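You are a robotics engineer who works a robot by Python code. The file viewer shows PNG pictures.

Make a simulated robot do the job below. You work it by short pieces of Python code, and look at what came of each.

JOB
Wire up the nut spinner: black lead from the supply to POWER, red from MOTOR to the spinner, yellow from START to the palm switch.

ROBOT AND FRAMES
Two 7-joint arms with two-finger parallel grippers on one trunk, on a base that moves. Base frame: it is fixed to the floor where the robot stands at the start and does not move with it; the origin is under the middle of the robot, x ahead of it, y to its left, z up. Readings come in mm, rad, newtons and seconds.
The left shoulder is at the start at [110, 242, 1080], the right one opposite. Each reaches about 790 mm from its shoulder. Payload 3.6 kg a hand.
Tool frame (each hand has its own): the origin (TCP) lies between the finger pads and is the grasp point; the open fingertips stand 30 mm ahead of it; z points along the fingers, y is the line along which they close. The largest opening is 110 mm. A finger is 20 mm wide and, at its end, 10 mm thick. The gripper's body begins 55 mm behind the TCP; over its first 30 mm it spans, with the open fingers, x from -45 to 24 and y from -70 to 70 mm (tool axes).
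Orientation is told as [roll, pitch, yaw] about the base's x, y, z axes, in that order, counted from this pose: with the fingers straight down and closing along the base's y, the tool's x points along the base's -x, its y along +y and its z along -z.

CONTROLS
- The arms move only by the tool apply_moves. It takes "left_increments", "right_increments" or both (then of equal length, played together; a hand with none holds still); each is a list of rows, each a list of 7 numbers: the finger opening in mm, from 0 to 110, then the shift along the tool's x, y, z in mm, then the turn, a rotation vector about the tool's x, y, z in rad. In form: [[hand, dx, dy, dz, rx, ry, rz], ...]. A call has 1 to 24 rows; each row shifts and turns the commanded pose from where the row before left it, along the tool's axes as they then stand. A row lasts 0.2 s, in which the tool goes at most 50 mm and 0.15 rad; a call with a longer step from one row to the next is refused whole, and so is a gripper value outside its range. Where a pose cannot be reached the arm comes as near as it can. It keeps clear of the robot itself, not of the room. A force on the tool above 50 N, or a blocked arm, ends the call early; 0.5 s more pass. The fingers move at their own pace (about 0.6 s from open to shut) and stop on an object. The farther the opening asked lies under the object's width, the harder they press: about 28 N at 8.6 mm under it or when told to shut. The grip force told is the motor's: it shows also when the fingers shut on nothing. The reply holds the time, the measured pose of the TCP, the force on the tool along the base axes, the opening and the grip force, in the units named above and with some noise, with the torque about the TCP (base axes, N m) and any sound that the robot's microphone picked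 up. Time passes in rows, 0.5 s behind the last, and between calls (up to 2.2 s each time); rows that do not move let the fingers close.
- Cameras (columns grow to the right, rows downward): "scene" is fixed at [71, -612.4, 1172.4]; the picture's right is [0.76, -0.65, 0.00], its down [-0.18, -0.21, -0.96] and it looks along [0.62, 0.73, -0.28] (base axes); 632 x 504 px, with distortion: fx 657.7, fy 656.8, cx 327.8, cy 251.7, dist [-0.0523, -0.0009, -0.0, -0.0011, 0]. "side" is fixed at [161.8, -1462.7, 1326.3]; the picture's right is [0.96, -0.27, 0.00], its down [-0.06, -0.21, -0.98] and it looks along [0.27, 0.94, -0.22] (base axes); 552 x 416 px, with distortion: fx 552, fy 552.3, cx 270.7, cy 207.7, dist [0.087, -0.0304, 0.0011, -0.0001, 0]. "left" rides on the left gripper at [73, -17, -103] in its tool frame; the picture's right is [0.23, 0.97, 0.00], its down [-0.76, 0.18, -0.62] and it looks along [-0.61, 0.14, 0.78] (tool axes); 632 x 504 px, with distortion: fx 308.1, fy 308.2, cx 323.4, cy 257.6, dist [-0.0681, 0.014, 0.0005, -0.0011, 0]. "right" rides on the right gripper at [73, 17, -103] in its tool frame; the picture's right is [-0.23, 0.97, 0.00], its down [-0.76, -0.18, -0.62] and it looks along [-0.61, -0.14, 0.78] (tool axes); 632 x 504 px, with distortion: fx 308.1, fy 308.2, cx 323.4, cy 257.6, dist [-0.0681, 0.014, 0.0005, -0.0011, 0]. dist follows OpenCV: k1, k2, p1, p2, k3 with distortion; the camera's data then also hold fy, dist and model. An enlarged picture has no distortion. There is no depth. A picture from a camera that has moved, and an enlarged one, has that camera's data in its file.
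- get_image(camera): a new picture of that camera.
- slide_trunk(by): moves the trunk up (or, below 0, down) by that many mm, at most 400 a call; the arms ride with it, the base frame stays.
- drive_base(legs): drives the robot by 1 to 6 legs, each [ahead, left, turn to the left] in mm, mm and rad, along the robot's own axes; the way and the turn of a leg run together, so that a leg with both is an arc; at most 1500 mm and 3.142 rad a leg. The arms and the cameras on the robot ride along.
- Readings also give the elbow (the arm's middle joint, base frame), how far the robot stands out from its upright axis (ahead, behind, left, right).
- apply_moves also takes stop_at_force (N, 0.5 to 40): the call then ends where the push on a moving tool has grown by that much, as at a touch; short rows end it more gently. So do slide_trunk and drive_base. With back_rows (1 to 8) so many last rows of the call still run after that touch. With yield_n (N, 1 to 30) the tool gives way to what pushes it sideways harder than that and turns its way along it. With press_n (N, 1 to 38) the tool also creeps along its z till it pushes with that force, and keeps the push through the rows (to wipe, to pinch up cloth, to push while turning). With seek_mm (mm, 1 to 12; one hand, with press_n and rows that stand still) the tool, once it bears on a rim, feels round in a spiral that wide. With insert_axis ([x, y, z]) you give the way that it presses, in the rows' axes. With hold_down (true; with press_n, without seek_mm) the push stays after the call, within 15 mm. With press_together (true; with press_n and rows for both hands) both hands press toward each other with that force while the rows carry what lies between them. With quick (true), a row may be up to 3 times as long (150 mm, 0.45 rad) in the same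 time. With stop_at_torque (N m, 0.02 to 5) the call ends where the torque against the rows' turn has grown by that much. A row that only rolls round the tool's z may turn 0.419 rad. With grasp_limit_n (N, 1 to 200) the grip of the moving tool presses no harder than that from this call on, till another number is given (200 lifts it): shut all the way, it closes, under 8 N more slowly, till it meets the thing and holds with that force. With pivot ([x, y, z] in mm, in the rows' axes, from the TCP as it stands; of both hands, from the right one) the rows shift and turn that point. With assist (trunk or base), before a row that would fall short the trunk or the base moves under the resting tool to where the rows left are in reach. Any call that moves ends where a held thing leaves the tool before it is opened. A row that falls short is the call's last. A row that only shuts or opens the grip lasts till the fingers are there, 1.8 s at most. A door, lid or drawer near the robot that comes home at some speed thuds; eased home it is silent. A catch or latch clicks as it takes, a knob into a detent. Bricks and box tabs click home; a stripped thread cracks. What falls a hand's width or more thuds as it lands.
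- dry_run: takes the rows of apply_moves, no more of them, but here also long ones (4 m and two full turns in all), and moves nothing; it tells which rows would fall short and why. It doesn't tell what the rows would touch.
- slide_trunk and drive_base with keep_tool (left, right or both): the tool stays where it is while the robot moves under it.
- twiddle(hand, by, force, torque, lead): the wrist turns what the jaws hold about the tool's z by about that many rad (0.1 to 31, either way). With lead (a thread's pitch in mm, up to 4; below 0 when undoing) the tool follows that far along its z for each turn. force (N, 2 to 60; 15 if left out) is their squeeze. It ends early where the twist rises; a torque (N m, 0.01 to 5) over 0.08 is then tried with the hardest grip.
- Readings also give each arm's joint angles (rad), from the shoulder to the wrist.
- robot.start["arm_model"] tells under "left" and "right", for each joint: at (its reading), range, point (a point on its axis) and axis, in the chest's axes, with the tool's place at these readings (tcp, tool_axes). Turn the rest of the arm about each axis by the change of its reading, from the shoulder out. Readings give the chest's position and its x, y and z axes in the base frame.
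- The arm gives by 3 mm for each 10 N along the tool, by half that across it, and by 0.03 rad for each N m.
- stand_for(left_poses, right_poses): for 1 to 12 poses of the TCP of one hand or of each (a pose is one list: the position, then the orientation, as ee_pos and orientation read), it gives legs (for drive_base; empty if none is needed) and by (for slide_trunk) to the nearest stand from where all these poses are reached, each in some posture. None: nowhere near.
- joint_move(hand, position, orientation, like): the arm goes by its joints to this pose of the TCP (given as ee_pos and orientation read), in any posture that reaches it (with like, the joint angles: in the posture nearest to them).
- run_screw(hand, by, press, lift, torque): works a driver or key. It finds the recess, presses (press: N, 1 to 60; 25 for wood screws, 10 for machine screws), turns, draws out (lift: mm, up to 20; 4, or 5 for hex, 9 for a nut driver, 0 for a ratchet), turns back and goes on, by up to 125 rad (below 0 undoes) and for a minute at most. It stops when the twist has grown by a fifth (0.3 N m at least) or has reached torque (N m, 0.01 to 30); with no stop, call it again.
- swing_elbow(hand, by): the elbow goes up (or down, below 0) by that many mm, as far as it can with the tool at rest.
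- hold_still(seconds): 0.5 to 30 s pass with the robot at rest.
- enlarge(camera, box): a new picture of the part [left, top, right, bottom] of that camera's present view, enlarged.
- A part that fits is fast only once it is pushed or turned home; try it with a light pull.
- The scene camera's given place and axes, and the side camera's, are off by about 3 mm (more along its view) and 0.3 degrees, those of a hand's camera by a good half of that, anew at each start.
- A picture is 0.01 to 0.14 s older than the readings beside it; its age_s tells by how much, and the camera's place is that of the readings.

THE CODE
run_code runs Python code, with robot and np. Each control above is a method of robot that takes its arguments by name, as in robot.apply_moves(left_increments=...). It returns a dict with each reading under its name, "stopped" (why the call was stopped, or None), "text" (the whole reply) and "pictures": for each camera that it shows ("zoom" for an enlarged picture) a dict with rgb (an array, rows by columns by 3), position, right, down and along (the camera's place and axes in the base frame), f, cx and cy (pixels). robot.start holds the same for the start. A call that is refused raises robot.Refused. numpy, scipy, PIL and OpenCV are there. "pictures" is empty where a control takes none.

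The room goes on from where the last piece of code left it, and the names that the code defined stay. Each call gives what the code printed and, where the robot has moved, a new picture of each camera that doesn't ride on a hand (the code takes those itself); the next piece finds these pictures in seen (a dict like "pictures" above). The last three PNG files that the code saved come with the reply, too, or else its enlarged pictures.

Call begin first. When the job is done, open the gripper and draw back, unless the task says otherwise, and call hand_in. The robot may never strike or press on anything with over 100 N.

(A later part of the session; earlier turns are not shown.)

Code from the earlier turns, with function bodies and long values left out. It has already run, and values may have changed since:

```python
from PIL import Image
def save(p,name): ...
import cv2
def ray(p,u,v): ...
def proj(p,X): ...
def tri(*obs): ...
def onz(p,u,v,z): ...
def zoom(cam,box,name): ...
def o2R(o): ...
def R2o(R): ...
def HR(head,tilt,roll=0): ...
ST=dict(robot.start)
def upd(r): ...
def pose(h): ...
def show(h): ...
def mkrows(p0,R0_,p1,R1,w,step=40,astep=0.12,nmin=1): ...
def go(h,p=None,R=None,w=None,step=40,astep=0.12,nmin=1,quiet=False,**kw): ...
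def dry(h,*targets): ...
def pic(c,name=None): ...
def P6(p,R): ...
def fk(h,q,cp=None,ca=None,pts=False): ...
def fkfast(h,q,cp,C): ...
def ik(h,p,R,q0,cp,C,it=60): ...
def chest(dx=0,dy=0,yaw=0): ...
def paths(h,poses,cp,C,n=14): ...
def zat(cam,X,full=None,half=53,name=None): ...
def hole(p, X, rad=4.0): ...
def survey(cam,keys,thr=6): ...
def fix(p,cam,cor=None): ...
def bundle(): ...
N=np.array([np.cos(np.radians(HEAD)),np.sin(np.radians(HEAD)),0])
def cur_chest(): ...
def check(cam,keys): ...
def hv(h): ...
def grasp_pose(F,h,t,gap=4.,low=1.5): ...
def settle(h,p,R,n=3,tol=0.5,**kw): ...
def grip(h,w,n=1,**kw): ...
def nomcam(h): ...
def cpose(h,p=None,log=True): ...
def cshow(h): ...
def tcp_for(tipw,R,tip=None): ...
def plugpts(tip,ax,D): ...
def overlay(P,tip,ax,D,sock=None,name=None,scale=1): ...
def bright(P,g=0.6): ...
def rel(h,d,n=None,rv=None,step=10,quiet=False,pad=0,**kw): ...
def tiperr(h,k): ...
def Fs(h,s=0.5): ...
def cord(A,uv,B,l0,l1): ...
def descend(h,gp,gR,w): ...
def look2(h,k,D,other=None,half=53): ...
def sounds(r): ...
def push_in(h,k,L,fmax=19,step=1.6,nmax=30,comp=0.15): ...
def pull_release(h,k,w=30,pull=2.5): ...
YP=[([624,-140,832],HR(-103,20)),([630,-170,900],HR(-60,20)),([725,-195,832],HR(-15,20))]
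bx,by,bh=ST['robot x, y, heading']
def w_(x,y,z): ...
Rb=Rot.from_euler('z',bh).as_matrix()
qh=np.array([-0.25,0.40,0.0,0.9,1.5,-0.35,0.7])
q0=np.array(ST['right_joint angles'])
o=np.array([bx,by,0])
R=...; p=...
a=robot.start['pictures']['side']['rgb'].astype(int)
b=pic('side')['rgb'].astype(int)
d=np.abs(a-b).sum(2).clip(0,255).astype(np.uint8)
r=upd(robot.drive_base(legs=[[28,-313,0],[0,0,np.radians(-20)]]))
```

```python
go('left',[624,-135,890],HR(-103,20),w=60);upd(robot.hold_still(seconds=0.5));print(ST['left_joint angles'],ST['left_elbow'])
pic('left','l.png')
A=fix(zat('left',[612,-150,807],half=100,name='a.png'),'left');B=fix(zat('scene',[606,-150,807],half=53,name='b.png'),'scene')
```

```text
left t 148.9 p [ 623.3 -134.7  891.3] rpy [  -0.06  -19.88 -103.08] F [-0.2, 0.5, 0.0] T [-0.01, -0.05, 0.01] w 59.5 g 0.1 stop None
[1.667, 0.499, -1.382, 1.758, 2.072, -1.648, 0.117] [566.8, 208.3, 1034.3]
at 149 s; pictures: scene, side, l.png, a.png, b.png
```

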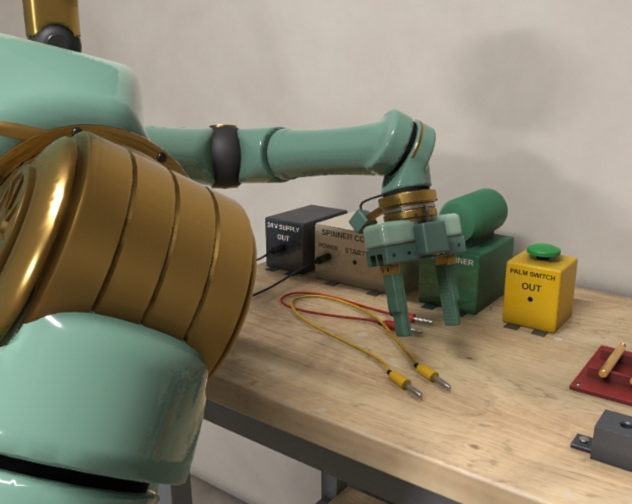

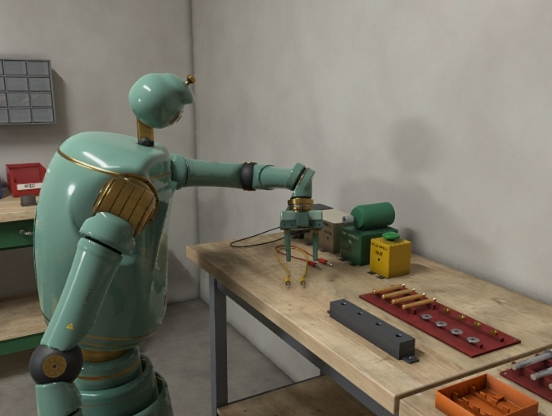

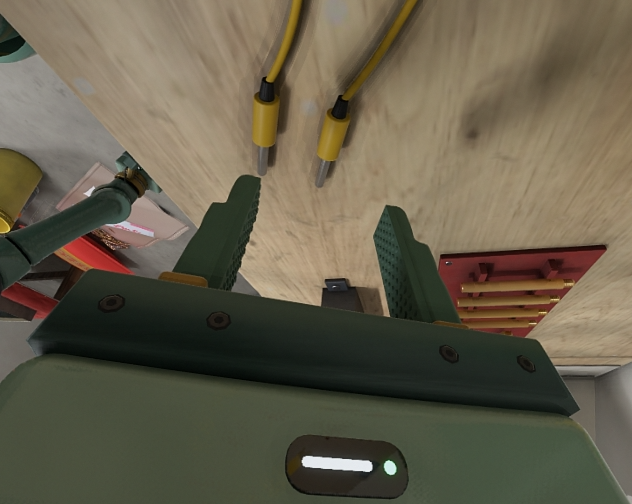

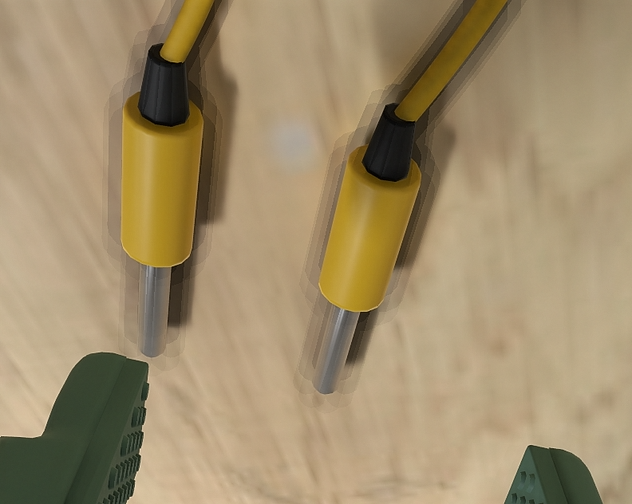

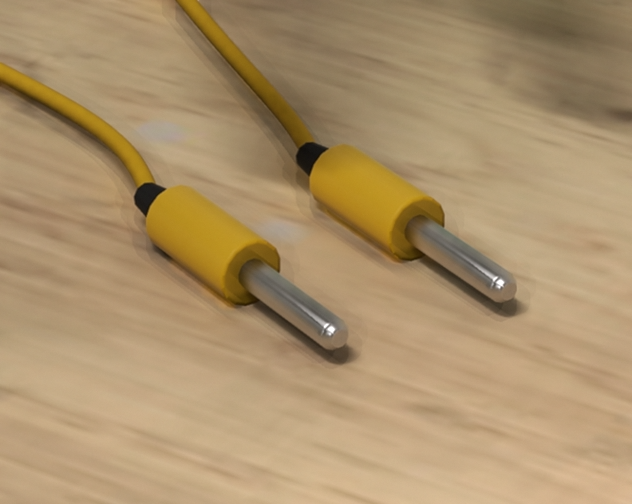

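```python
for nm,ts,bs,fc in [('y2',((A,325,383),(B,501,287)),((A,399,113),(B,308,155)),(418,231)),('y1',((A,152,346),(B,332,333)),((A,166,54),(B,147,196)),(252,273))]:
    t_,r1=tri(*ts);b_,r2=tri(*bs);d=t_-b_;hd=np.degrees(np.arctan2(d[1],d[0]));f_=onz(B,*fc,t_[2])
    print(nm,t_,r1,b_,r2,'head',hd,'len',np.linalg.norm(d),'face',f_,np.linalg.norm(f_-t_))
    if nm=='y2': Y2=(t_,b_,hd)
print('dia',np.linalg.norm(onz(A,122,180,807)-onz(A,199,185,807)),np.linalg.norm(onz(A,141,300,807)-onz(A,169,302,807)))
PLUGY=dict(pin=30,pr=3.17,body=30,br=7.5,boot=10)
t_,b_,hd=Y2;u=hv(hd);tipw=t_+u*3.17
overlay(A,tipw,u,PLUGY,None,'a.png');overlay(B,tipw,u,PLUGY,None,'b.png');
```

```text
y2 [ 614.34 -183.24  806.19] [0.64 0.64] [ 628.91 -119.22  805.81] [0.92 0.92] head -102.8227350344486 len 65.66421717492298 face [ 620.86 -157.3   806.19] 26.752748057914683
y1 [ 575.51 -174.17  806.47] [0.71 0.71] [ 589.84 -110.4   806.09] [1.04 1.04] head -102.66617174478782 len 65.36192561430896 face [ 582.35 -148.01  806.47] 27.041476823288136
dia 14.522651662989936 6.001778543615717
at 149 s; pictures: a.png, b.png
```

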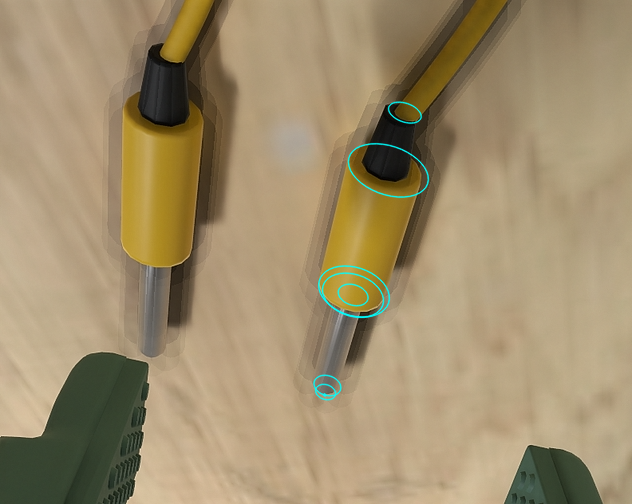

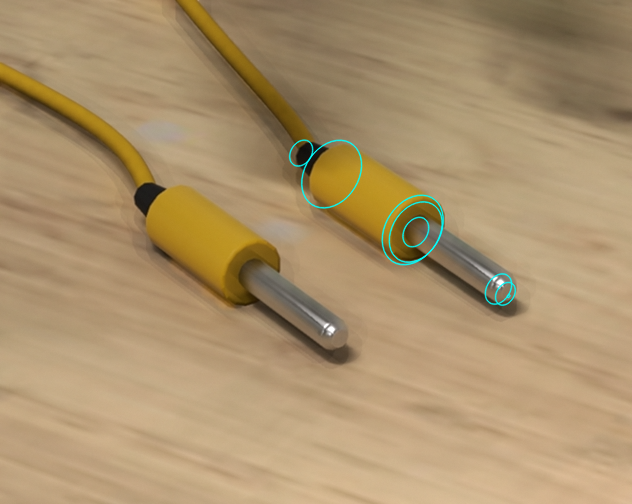

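```python
PLUGY=dict(pin=30,pr=3.17,body=28,br=7,boot=10)
F_=tipw-u*30
gp,gR=grasp_pose(F_,hd,20,gap=5,low=1.0);print(gp)
r=descend('left',gp,gR,28)
A=fix(zat('left',F_,half=80,name='a.png'),'left');B=fix(zat('scene',F_,half=53,name='b.png'),'scene')
```

```text
[ 625.77 -133.04  831.91]
left t 156.5 p [ 625.  -133.2  832.6] rpy [   0.    -19.94 -102.9 ] F [-0.7, 0.1, 1.2] T [0.04, -0.02, 0.01] w 28.3 g 0.1 stop stopped in row 18 (left hand): the force on the tool changed by as much as was asked; the commanded pose now lies on the row's line, as far along as the tool got
   cam-pose [ 625.43 -133.48  831.45] [  -0.05  -19.99 -102.88] diff [-0.23 -0.48 -1.14 -0.05  0.06  0.02]
at 156 s; pictures: scene, side, a.png, b.png
```

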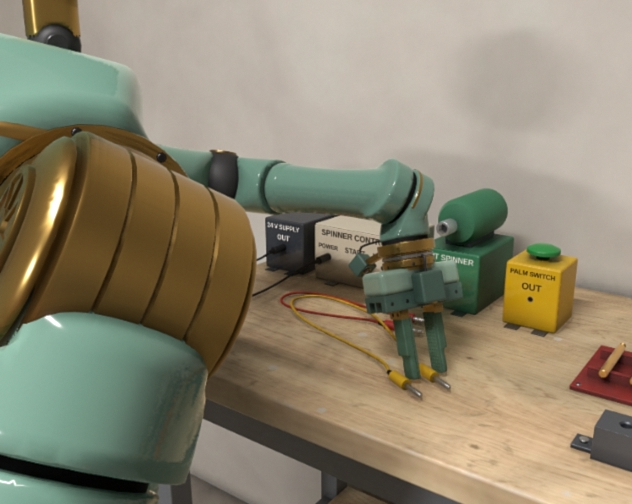

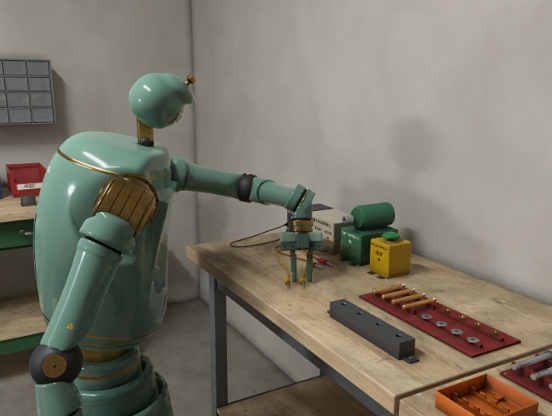

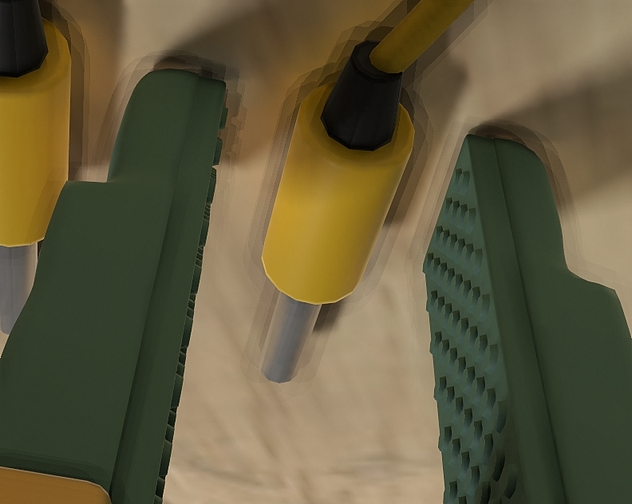

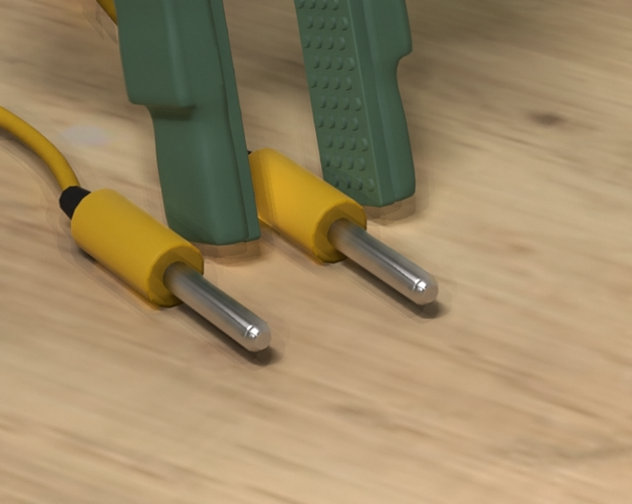

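```python
rel('left',[0,0,1.0],n=1,quiet=True);grip('left',0,3);zgrip=pose('left')[0][2]
rel('left',[0,0,50],step=10)
pic('scene','a.png')
go('left',[650,-160,895],HR(-75,20),step=15,astep=0.08)
pic('scene','b.png')
go('left',[690,-180,885],HR(-50,20),step=15,astep=0.08)
```

```text
left t 157.8 p [ 625.2 -132.7  834. ] rpy [  -0.06  -20.   -102.79] F [-0.5, 1.0, -0.6] T [-0.01, -0.01, 0.01] w 12.7 g 27.6 stop None
left t 159.2 p [ 626.2 -133.5  883.2] rpy [  -0.06  -20.   -102.79] F [-0.4, -0.2, 0.4] T [-0.03, -0.01, -0.02] w 12.7 g 28.4 stop None
left t 161.1 p [ 649.7 -158.7  895.3] rpy [  0.23 -20.23 -74.89] F [0.5, 0.7, 0.4] T [0.0, -0.01, -0.02] w 12.7 g 28.3 stop None
left t 162.6 p [ 690.3 -181.5  882.9] rpy [ -0.11 -20.05 -50.13] F [-1.5, 0.2, 0.2] T [0.01, 0.0, -0.02] w 12.7 g 28.4 stop None
at 163 s; pictures: scene, side, a.png, b.png
```

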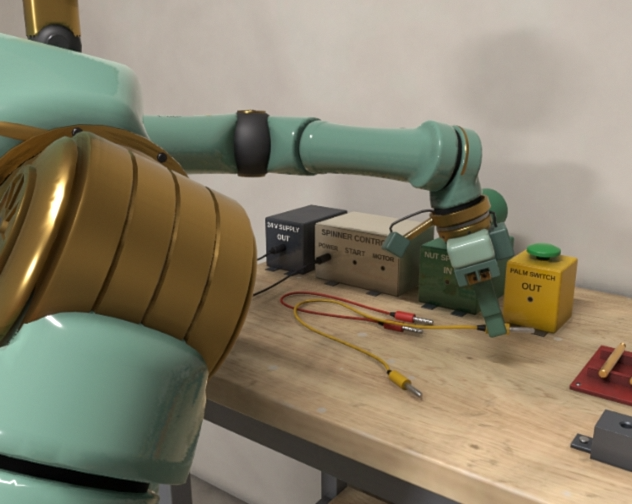

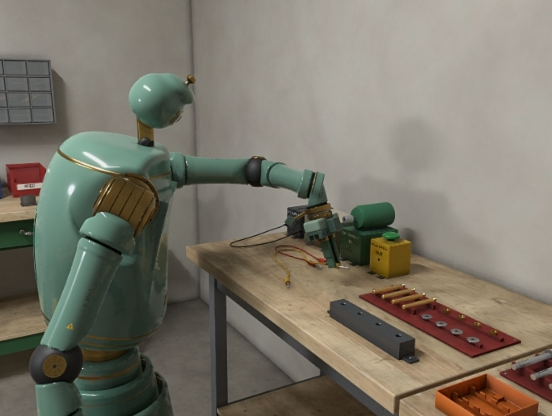

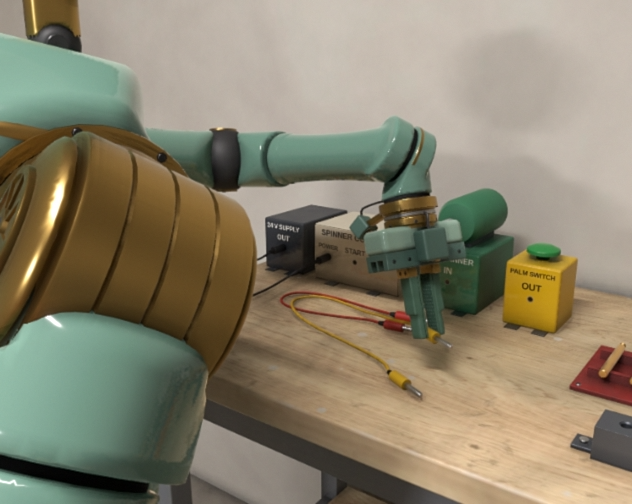

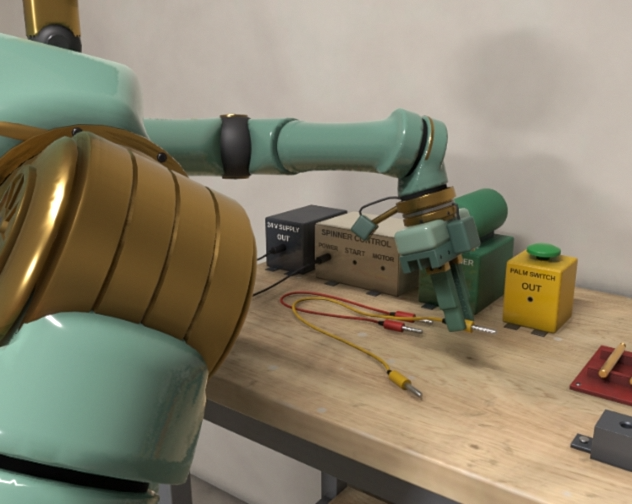

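```python
dry('left',([665,-290,885],HR(-35,20)),([665,-280,885],HR(10,20)))
go('left',[665,-290,885],HR(-35,20),step=15,astep=0.08)
pic('scene','a.png')
go('left',[665,-280,885],HR(10,20),step=15,astep=0.08);print(ST['left_joint angles'])
```

```text
3 every row is in reach
left t 164.8 p [ 663.8 -289.8  885.3] rpy [  0.4  -19.82 -35.24] F [-0.4, -0.6, -0.4] T [0.01, 0.0, -0.03] w 12.7 g 27.7 stop None
left t 167.0 p [ 664.9 -279.6  885. ] rpy [  0.06 -19.94   9.85] F [0.5, 0.5, 0.1] T [0.01, -0.01, 0.03] w 12.7 g 27.8 stop None
[1.911, -0.216, -1.742, 1.073, 1.932, -1.772, 2.218]
at 167 s; pictures: scene, side, a.png
```

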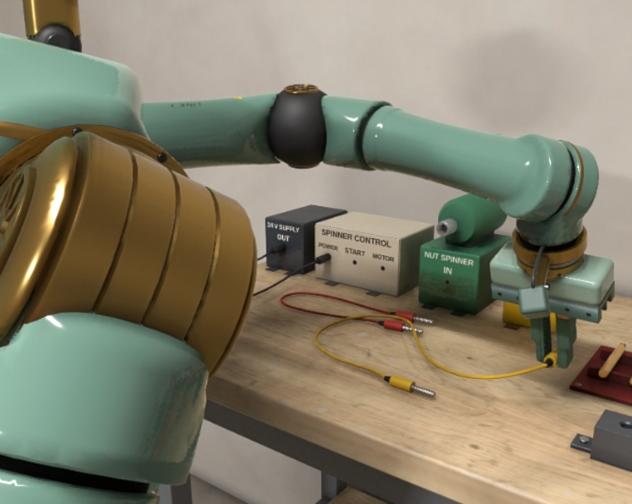

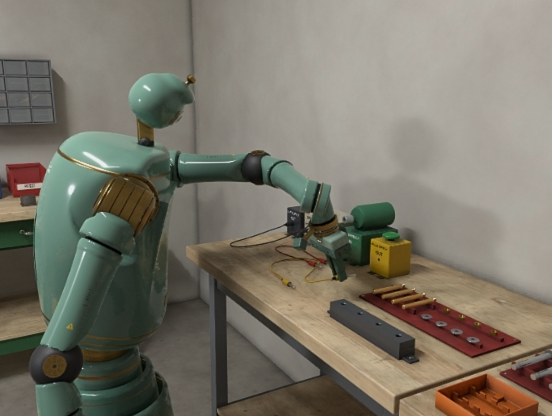

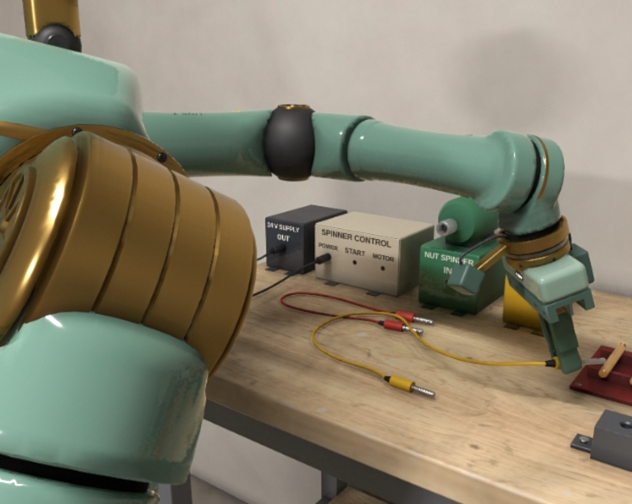

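```python
B=fix(zoom('scene',[300,270,460,398],'a.png'),'scene');C=fix(zoom('side',[265,235,355,303],'b.png'),'side');pic('left','l.png');
```

```text
at 167 s; pictures: a.png, b.png, l.png
```

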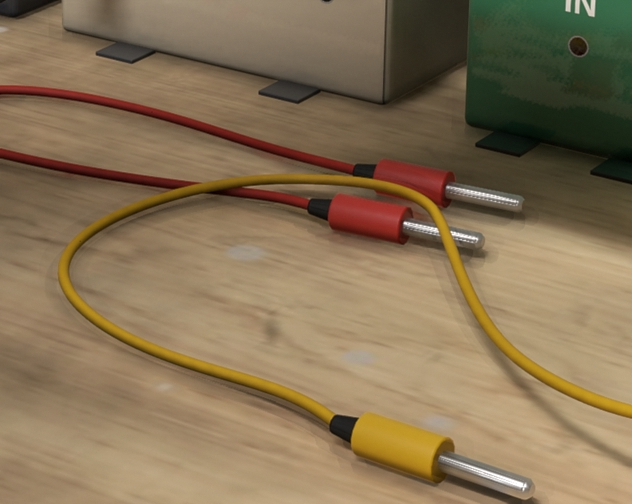

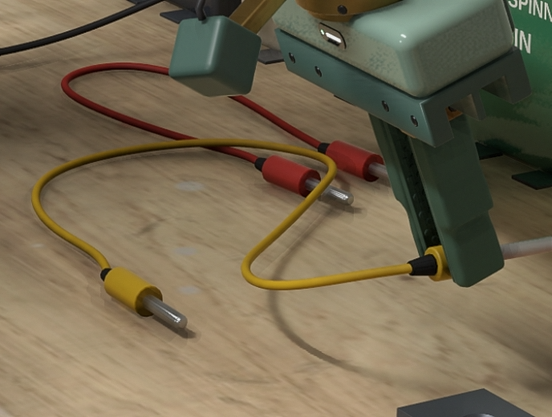

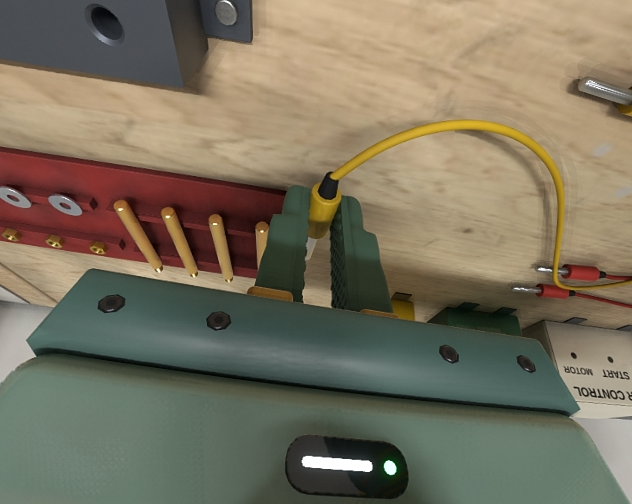

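```python
dry('left',([660,-230,960],HR(-20,20)),([650,-190,1030],HR(-30,20)))
go('left',[660,-230,960],HR(-20,20),step=15,astep=0.08)
pic('scene','b.png')
go('left',[650,-190,1030],HR(-30,20),step=15,astep=0.08);print(ST['left_joint angles'])
B=fix(zoom('scene',[280,240,500,415],'a.png'),'scene')
```

```text
3 every row is in reach
left t 168.9 p [ 661.4 -230.9  959.4] rpy [ -0.23 -20.11 -19.88] F [0.0, -0.4, 0.3] T [0.02, 0.02, 0.0] w 12.7 g 27.7 stop None
left t 170.5 p [ 648.  -189.5 1029.2] rpy [ -0.11 -19.65 -29.79] F [0.1, 0.7, -1.0] T [-0.01, -0.02, -0.02] w 12.7 g 27.8 stop None
[2.096, 0.237, -1.48, 1.599, 2.131, -1.866, 1.63]
at 170 s; pictures: scene, side, b.png, a.png
```

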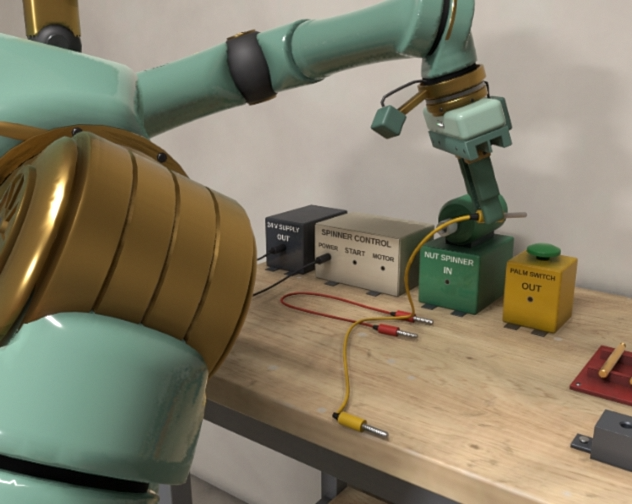

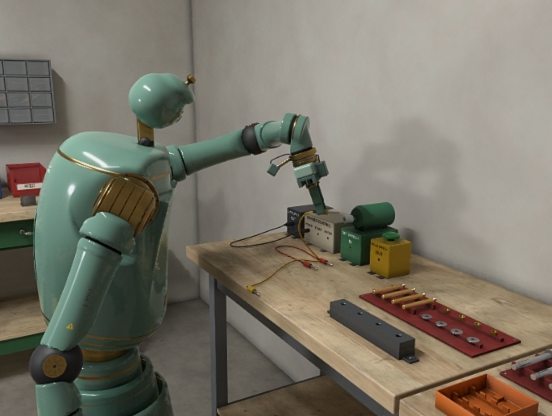

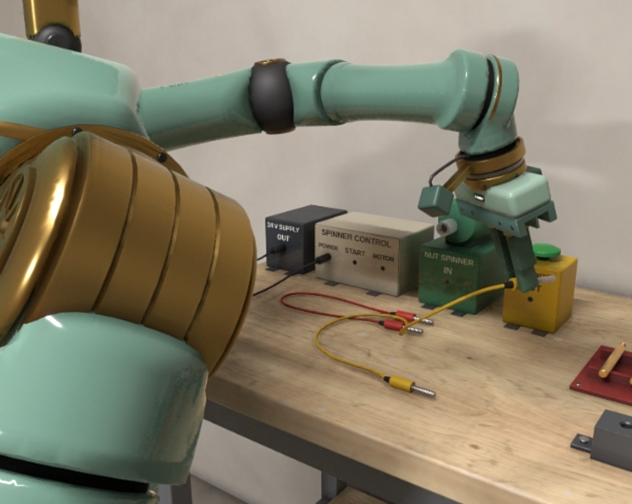

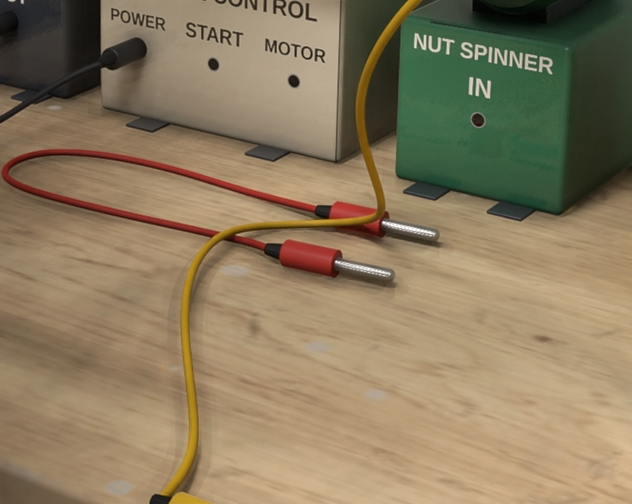

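```python
def cordmask(P,col):
    hsv=cv2.cvtColor(P['rgb'],cv2.COLOR_RGB2HSV).astype(int);h,s,v=hsv[...,0],hsv[...,1],hsv[...,2]
    return ((h>=18)&(h<=30)&(s>170)&(v>70)) if col=='y' else (((h<7)|(h>172))&(s>140)&(v>50))
B=fix(zoom('scene',[300,200,560,450],'a.png'),'scene');C=fix(zoom('side',[235,200,355,300],'b.png'),'side')
print(B['rgb'].shape,C['rgb'].shape)
S_=fix(pic('scene'),'scene');D_=fix(pic('side'),'side')
print(tri((S_,413,317),(D_,311,258)),tri((S_,352,323),(D_,288,262)),tri((S_,350,421),(D_,251,289)))
```

```text
(504, 632, 3) (417, 552, 3)
(array([671.97, -74.1 , 844.3 ]), array([0.36, 0.36])) (array([629.06,  -1.81, 818.93]), array([5.84, 5.84])) (array([ 476.  , -167.5 ,  808.68]), array([0.5, 0.5]))
at 170 s; pictures: a.png, b.png
```

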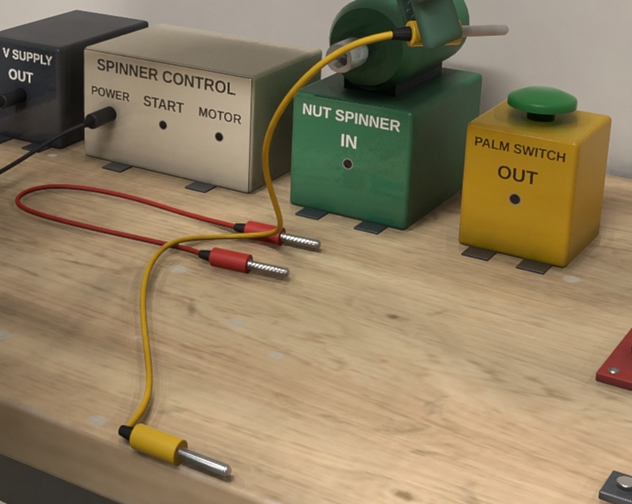

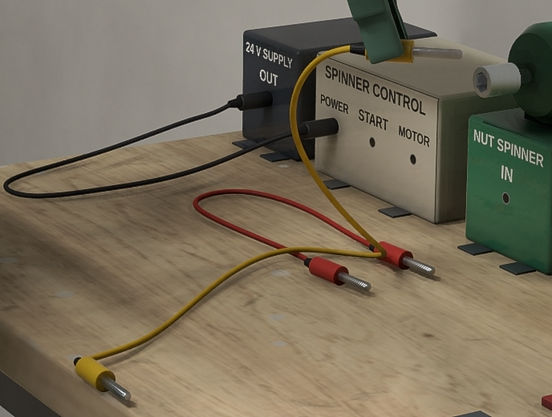

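```python
dry('left',([680,-190,1100],HR(-40,20)),([700,-190,1180],HR(-50,20)))
go('left',[680,-190,1100],HR(-40,20),step=10,astep=0.05);pic('scene','a.png')
go('left',[700,-190,1170],HR(-50,20),step=10,astep=0.05);print(ST['left_joint angles'])
```

```text
2 every row is in reach
left t 172.6 p [ 681.5 -189.7 1102.2] rpy [  0.   -20.4  -39.82] F [-0.5, 0.0, 0.1] T [0.0, -0.03, 0.0] w 12.7 g 28.2 stop None
left t 174.9 p [ 699.6 -188.7 1169.3] rpy [  0.06 -19.54 -49.79] F [-0.5, -0.7, -0.8] T [0.01, -0.02, 0.0] w 12.7 g 28.3 stop None
[2.25, 0.094, -1.293, 1.016, 2.409, -2.133, 1.047]
at 175 s; pictures: scene, side, a.png
```

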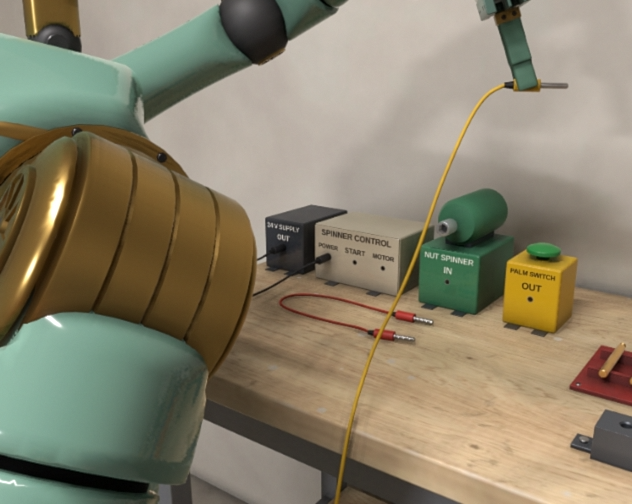

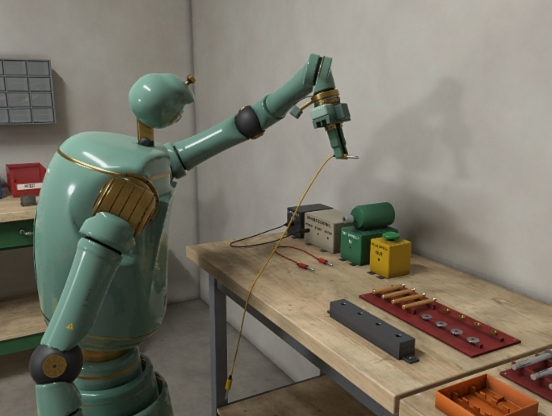

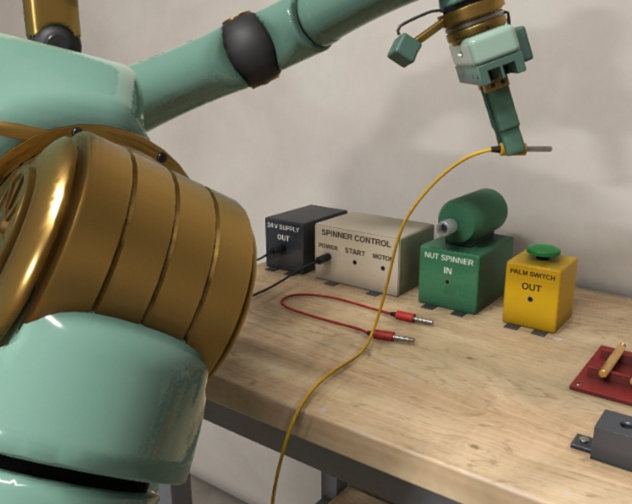

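```python
D_=fix(pic('side'),'side');S_=fix(pic('scene'),'scene')
C=fix(zoom('side',[190,300,310,416],'a.png'),'side')
def onedge(P,u,v,off=-5):
    o,d=ray(P,u,v);return o+d*((np.array([372,280,0])+N*off-o)@N)/(d@N)
print(onedge(D_,229,385),onedge(D_,248,297),onedge(S_,349,430),onedge(S_,338,500),tri((S_,349,430),(D_,248,297)))
print(ST['trunk travel left (down, up)'],ST['chest position'])
```

```text
[440.47 -33.8  470.82] [ 469.76 -158.68  783.82] [ 472.44 -170.14  801.21] [ 469.27 -156.61  708.41] (array([ 470.03, -170.5 ,  794.81]), array([6.62, 6.62]))
[-195.0, 568.0] [201.2, -97.0, 1081.4]
at 177 s; pictures: a.png
```

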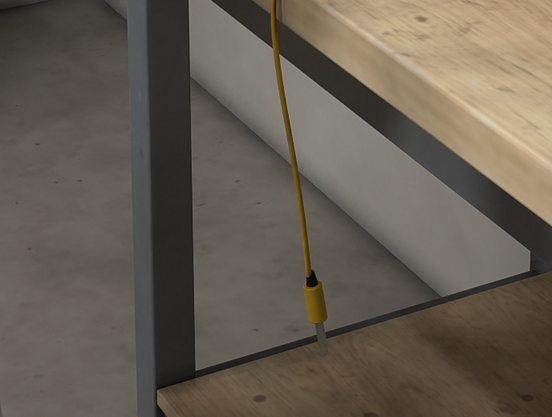

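```python
upd(robot.hold_still(seconds=8))
go('left',[630,-180,1170],HR(-50,40),step=8,astep=0.04)
r=upd(robot.slide_trunk(by=200,stop_at_force=6));show('left');print(sounds(r),ST['chest position'],ST['chest axes'],ST['left_joint angles'],ST['right_ee_pos'])
```

```text
left t 190.0 p [ 628.8 -181.4 1170.6] rpy [ -0.23 -39.88 -49.85] F [-0.4, -0.2, -0.4] T [-0.02, 0.03, 0.04] w 12.7 g 28.4 stop None
left t 203.0 p [ 629.2 -182.2 1369.5] rpy [  0.06 -40.16 -50.02] F [-1.0, -0.2, -0.8] T [-0.05, -0.04, 0.02] w 12.7 g 27.5 stop None
[] [137.1, -85.1, 1279.4] [[0.98, -0.1832, -0.0772], [0.1837, 0.983, 0.0001], [0.0759, -0.0143, 0.997]] [2.021, 0.323, -1.314, 1.473, 2.032, -1.627, 1.03] [171.4, -534.2, 566.8]
at 203 s; pictures: scene, side
```

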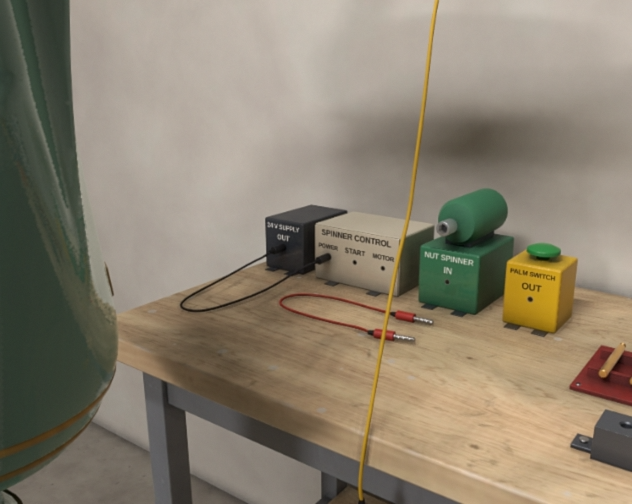

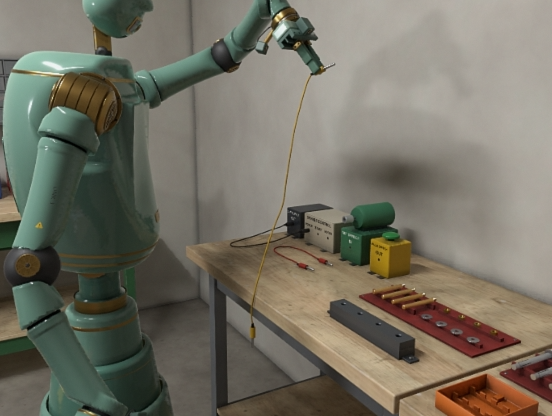

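```python
go('left',[600,-200,1370],HR(-60,40),step=6,astep=0.04)
r=upd(robot.slide_trunk(by=110,stop_at_force=4));show('left');print(sounds(r),ST['chest position'],ST['left_joint angles'])
zoom('scene',[280,330,480,490],'a.png');
```

```text
left t 204.7 p [ 599.1 -200.1 1370.5] rpy [  0.11 -40.11 -59.7 ] F [-0.2, -0.4, 0.0] T [0.0, -0.04, 0.0] w 12.7 g 27.7 stop None
left t 212.0 p [ 599.3 -200.1 1480. ] rpy [  0.06 -40.16 -59.64] F [0.7, -0.2, -0.7] T [-0.02, 0.02, -0.01] w 12.7 g 28.3 stop None
[] [121.4, -81.0, 1388.9] [1.93, 0.278, -1.257, 1.422, 2.072, -1.616, 0.857]
at 212 s; pictures: scene, side, a.png
```

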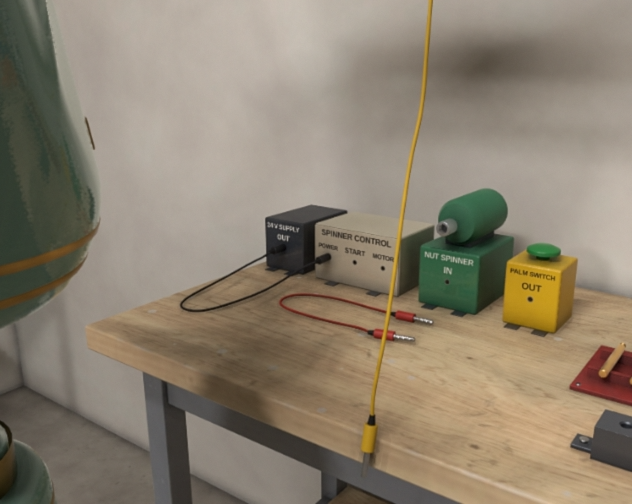

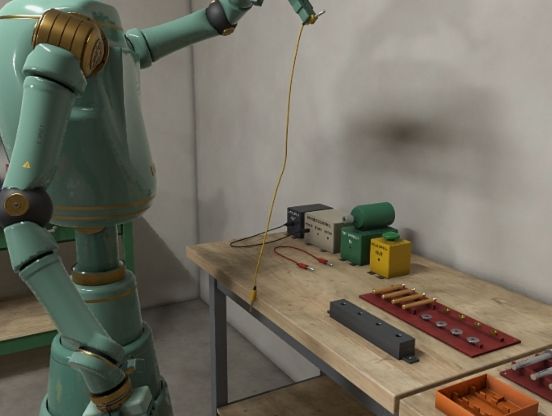

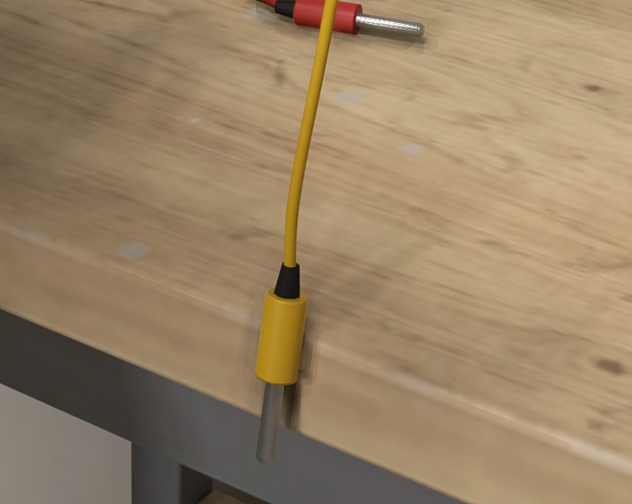

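```python
dry('left',([505,-205,1480],HR(-60,40)),([505,-205,1550],HR(-60,40)),([630,-250,1550],HR(-60,40)))
go('left',[505,-205,1480],HR(-60,40),step=6)
go('left',[505,-205,1548],HR(-60,40),step=5);upd(robot.hold_still(seconds=2))
zoom('scene',[280,330,480,490],'a.png');
```

```text
3 every row is in reach
left t 215.7 p [ 506.7 -205.1 1479.5] rpy [  0.   -39.65 -59.93] F [1.3, 0.1, -0.2] T [-0.03, 0.01, 0.0] w 12.7 g 27.7 stop None
left t 218.9 p [ 502.  -205.1 1549. ] rpy [  0.23 -40.11 -60.16] F [-0.6, -0.6, -0.8] T [-0.01, -0.01, 0.01] w 12.7 g 27.7 stop None
at 221 s; pictures: scene, side, a.png
```

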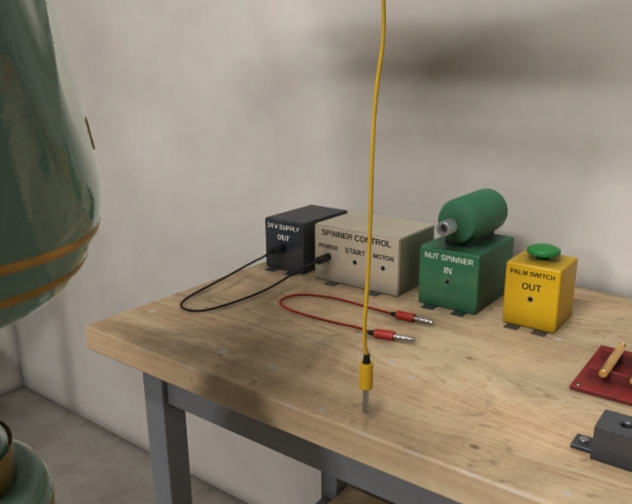

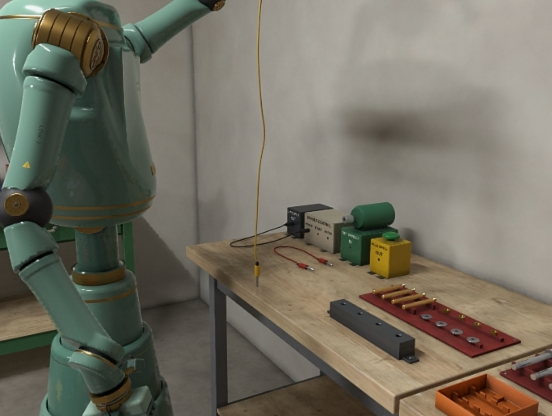

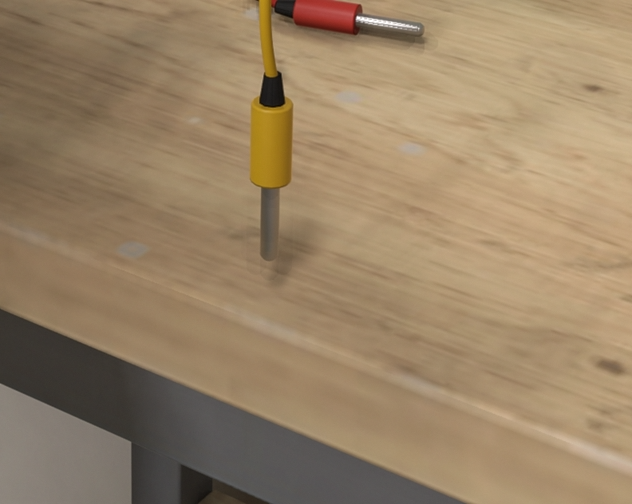

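```python
dry('left',([670,-265,1548],HR(-60,40)),([670,-265,1525],HR(-60,40)),([630,-180,1440],HR(-60,40)))
go('left',[670,-265,1548],HR(-60,40),step=5);upd(robot.hold_still(seconds=2))
go('left',[670,-265,1527],HR(-60,40),step=4);pic('scene','a.png')
go('left',[650,-215,1505],HR(-60,40),step=5)
go('left',[625,-165,1440],HR(-60,40),step=6);print(ST['left_joint angles'])
```

```text
4 left hand would fall short: row 2 (row 2: the arm is stretched; short by 8.0 mm and 0.0 rad; another posture of the arm reaches the last pose; with assist the robot looks for a place from which the rows are in reach)
left t 229.2 p [ 665.9 -263.7 1547. ] rpy [  0.17 -39.99 -60.22] F [-0.5, 0.3, -0.5] T [-0.01, 0.01, 0.01] w 12.7 g 28.2 stop None
left t 232.8 p [ 671.  -265.2 1525.9] rpy [  0.11 -40.16 -59.93] F [0.1, 0.8, -0.8] T [-0.01, -0.02, -0.01] w 12.7 g 27.8 stop None
left t 236.0 p [ 648.9 -211.9 1506.8] rpy [ -0.52 -39.76 -59.7 ] F [0.2, -0.7, -1.4] T [0.0, 0.04, 0.04] w 12.7 g 28.0 stop None
left t 239.3 p [ 625.8 -168.3 1438.7] rpy [  0.4  -40.28 -60.56] F [0.0, 0.5, -0.5] T [-0.03, 0.01, -0.04] w 12.7 g 27.9 stop None
[1.78, 0.377, -1.201, 1.506, 1.984, -1.602, 0.777]
at 239 s; pictures: scene, side, a.png
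```

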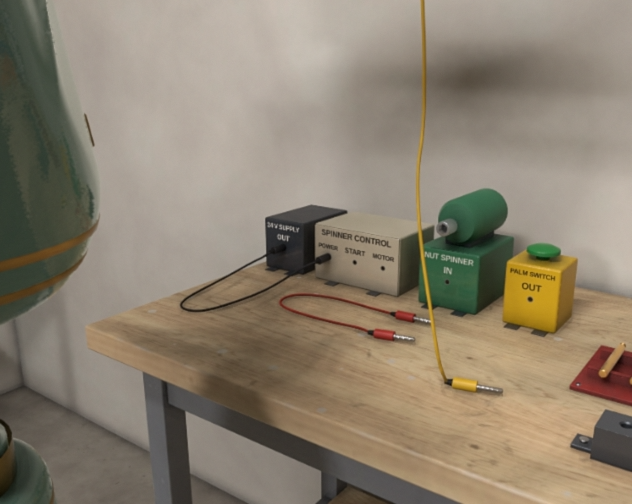

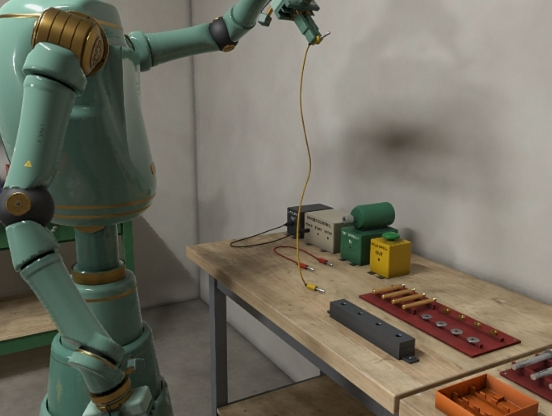

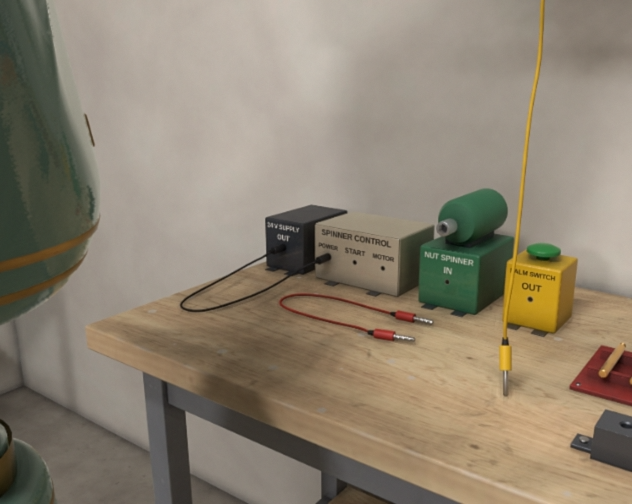

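```python
go('left',[590,-50,1400],HR(-60,30),step=10,astep=0.05)
r=upd(robot.slide_trunk(by=-130,stop_at_force=8));show('left');pic('scene','a.png')
go('left',[565,70,1250],HR(-70,25),step=10,astep=0.05);pic('side','b.png')
r=upd(robot.slide_trunk(by=-100,stop_at_force=8));show('left');print(ST['left_joint angles'],ST['chest position'])
```

```text
left t 244.8 p [ 589.7  -49.8 1401. ] rpy [  0.   -30.02 -60.1 ] F [0.3, -1.3, -0.2] T [0.01, 0.02, 0.02] w 12.7 g 28.4 stop None
left t 253.4 p [ 590.6  -49.5 1270.7] rpy [  0.   -30.14 -60.28] F [-0.3, 1.1, -0.8] T [-0.01, 0.01, 0.02] w 12.7 g 28.5 stop None
left t 256.5 p [ 563.6   69.9 1249.7] rpy [ -0.17 -25.04 -69.79] F [0.3, 0.0, -0.7] T [0.03, -0.02, 0.0] w 12.7 g 27.9 stop None
left t 263.4 p [ 564.9   69.5 1149.1] rpy [ -0.17 -25.04 -69.79] F [-0.6, 0.0, -0.2] T [-0.01, 0.01, -0.01] w 12.7 g 28.7 stop None
[1.868, 1.134, -1.133, 2.126, 2.527, -1.904, 0.656] [170.4, -90.0, 1164.1]
at 263 s; pictures: scene, side, a.png, b.png
```

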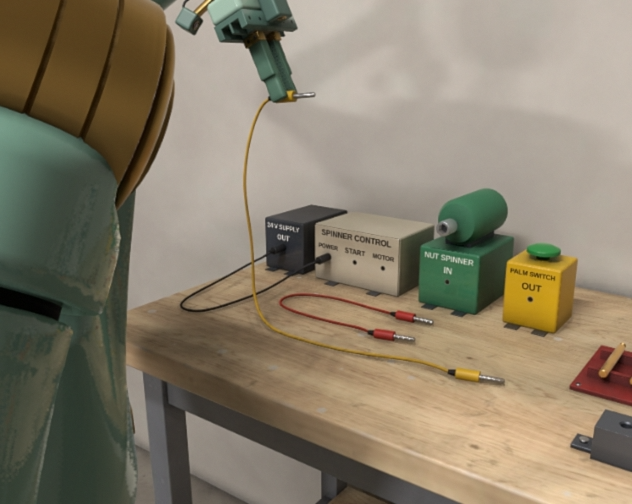

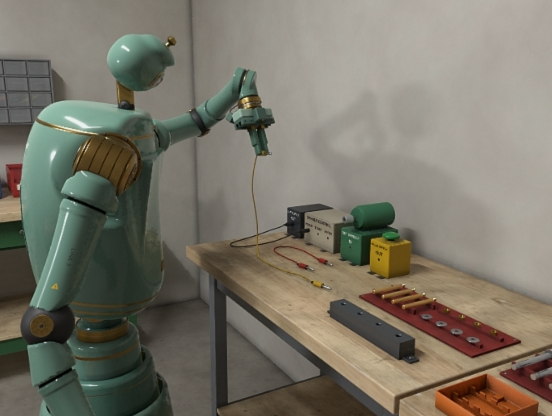

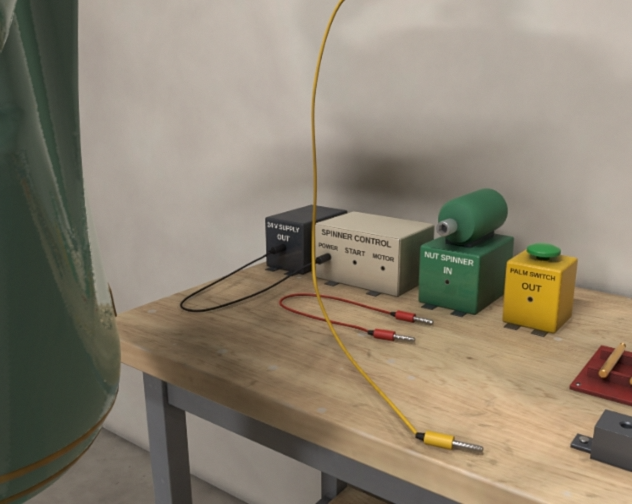

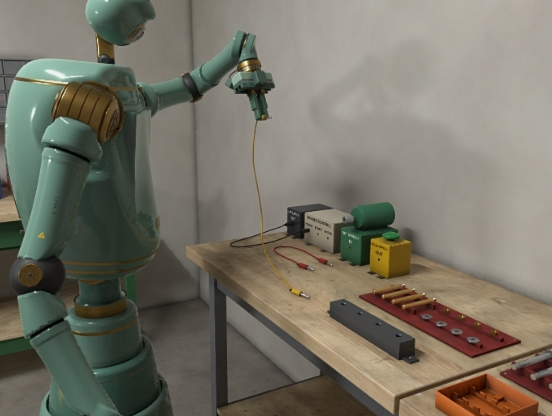

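```python
go('left',[590,10,1130],HR(-62,20),step=10,astep=0.05)
r=upd(robot.slide_trunk(by=-80,stop_at_force=8));show('left');pic('scene','a.png')
go('left',[645,-85,975],HR(-55,20),step=8,astep=0.05);print(ST['left_joint angles'],ST['chest position'])
```

```text
left t 265.3 p [ 589.7    9.1 1131.6] rpy [  0.23 -20.17 -61.99] F [0.0, -0.9, 0.0] T [0.0, -0.02, -0.02] w 12.7 g 27.3 stop None
left t 270.9 p [ 590.5   10.5 1051.1] rpy [  0.06 -19.82 -61.99] F [-0.3, 0.2, -1.0] T [0.01, 0.0, -0.02] w 12.7 g 28.1 stop None
left t 274.8 p [643.9 -84.4 973.9] rpy [ -0.06 -20.17 -54.89] F [-0.5, -0.6, -0.5] T [-0.05, -0.01, 0.02] w 12.7 g 28.1 stop None
[1.906, 0.644, -1.426, 1.934, 2.042, -1.707, 1.051] [199.0, -95.6, 1084.2]
at 275 s; pictures: scene, side, a.png
```

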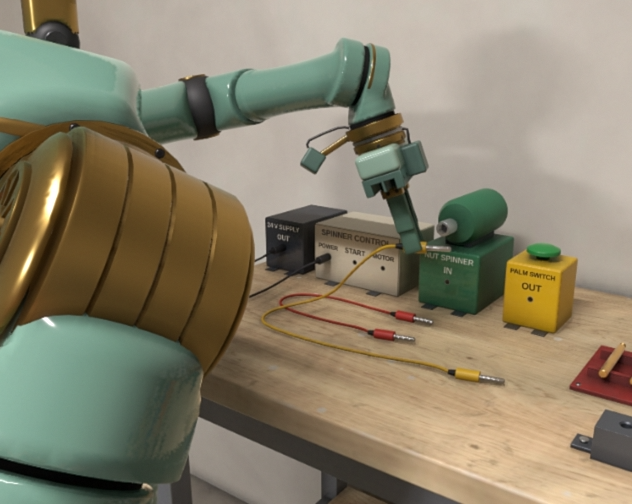

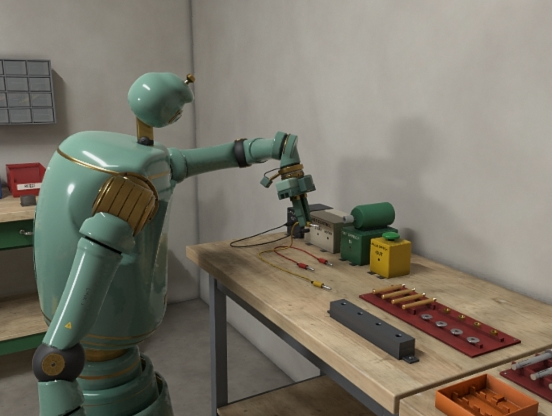

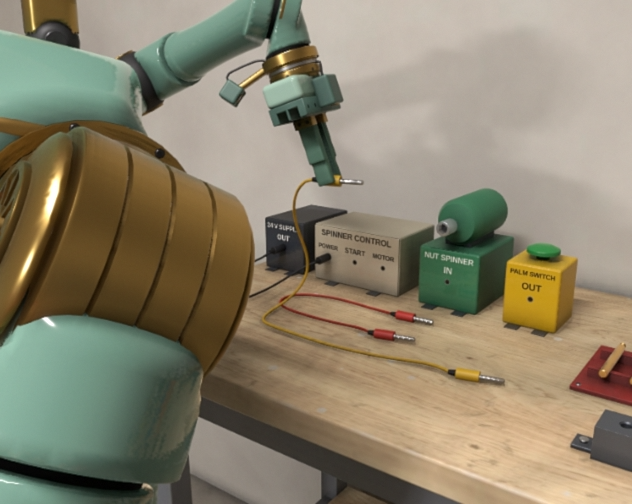

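```python
S_=fix(pic('scene'),'scene')
for uv in [(466,375),(420,363),(360,352),(300,340),(265,320),(385,334),(330,322),(285,305)]: print(uv,onz(S_,*uv,804))
go('left',[660,-140,900],HR(-45,20),step=8,astep=0.05);pic('scene','a.png')
go('left',[690,-150,860],HR(-40,20),step=8,astep=0.05)
zoom('side',[240,215,360,305],'b.png');
```

```text
(466, 375) [ 658.01 -175.34  804.  ]
(420, 363) [ 640.65 -116.68  804.  ]
(360, 352) [605.95 -43.66 804.  ]
(300, 340) [570.41  37.43 804.  ]
(265, 320) [575.51 126.87 804.  ]
(385, 334) [671.74 -23.86 804.  ]
(330, 322) [642.34  58.94 804.  ]
(285, 305) [634.09 156.51 804.  ]
left t 277.6 p [ 660.  -139.9  900.5] rpy [  0.   -20.11 -44.86] F [-0.3, 0.2, 0.4] T [-0.01, 0.0, 0.01] w 12.7 g 27.9 stop None
left t 279.4 p [ 691.6 -149.5  860. ] rpy [  0.17 -19.71 -40.05] F [0.1, 0.6, -0.6] T [0.0, 0.01, 0.0] w 12.7 g 27.7 stop None
at 279 s; pictures: scene, side, a.png, b.png
```

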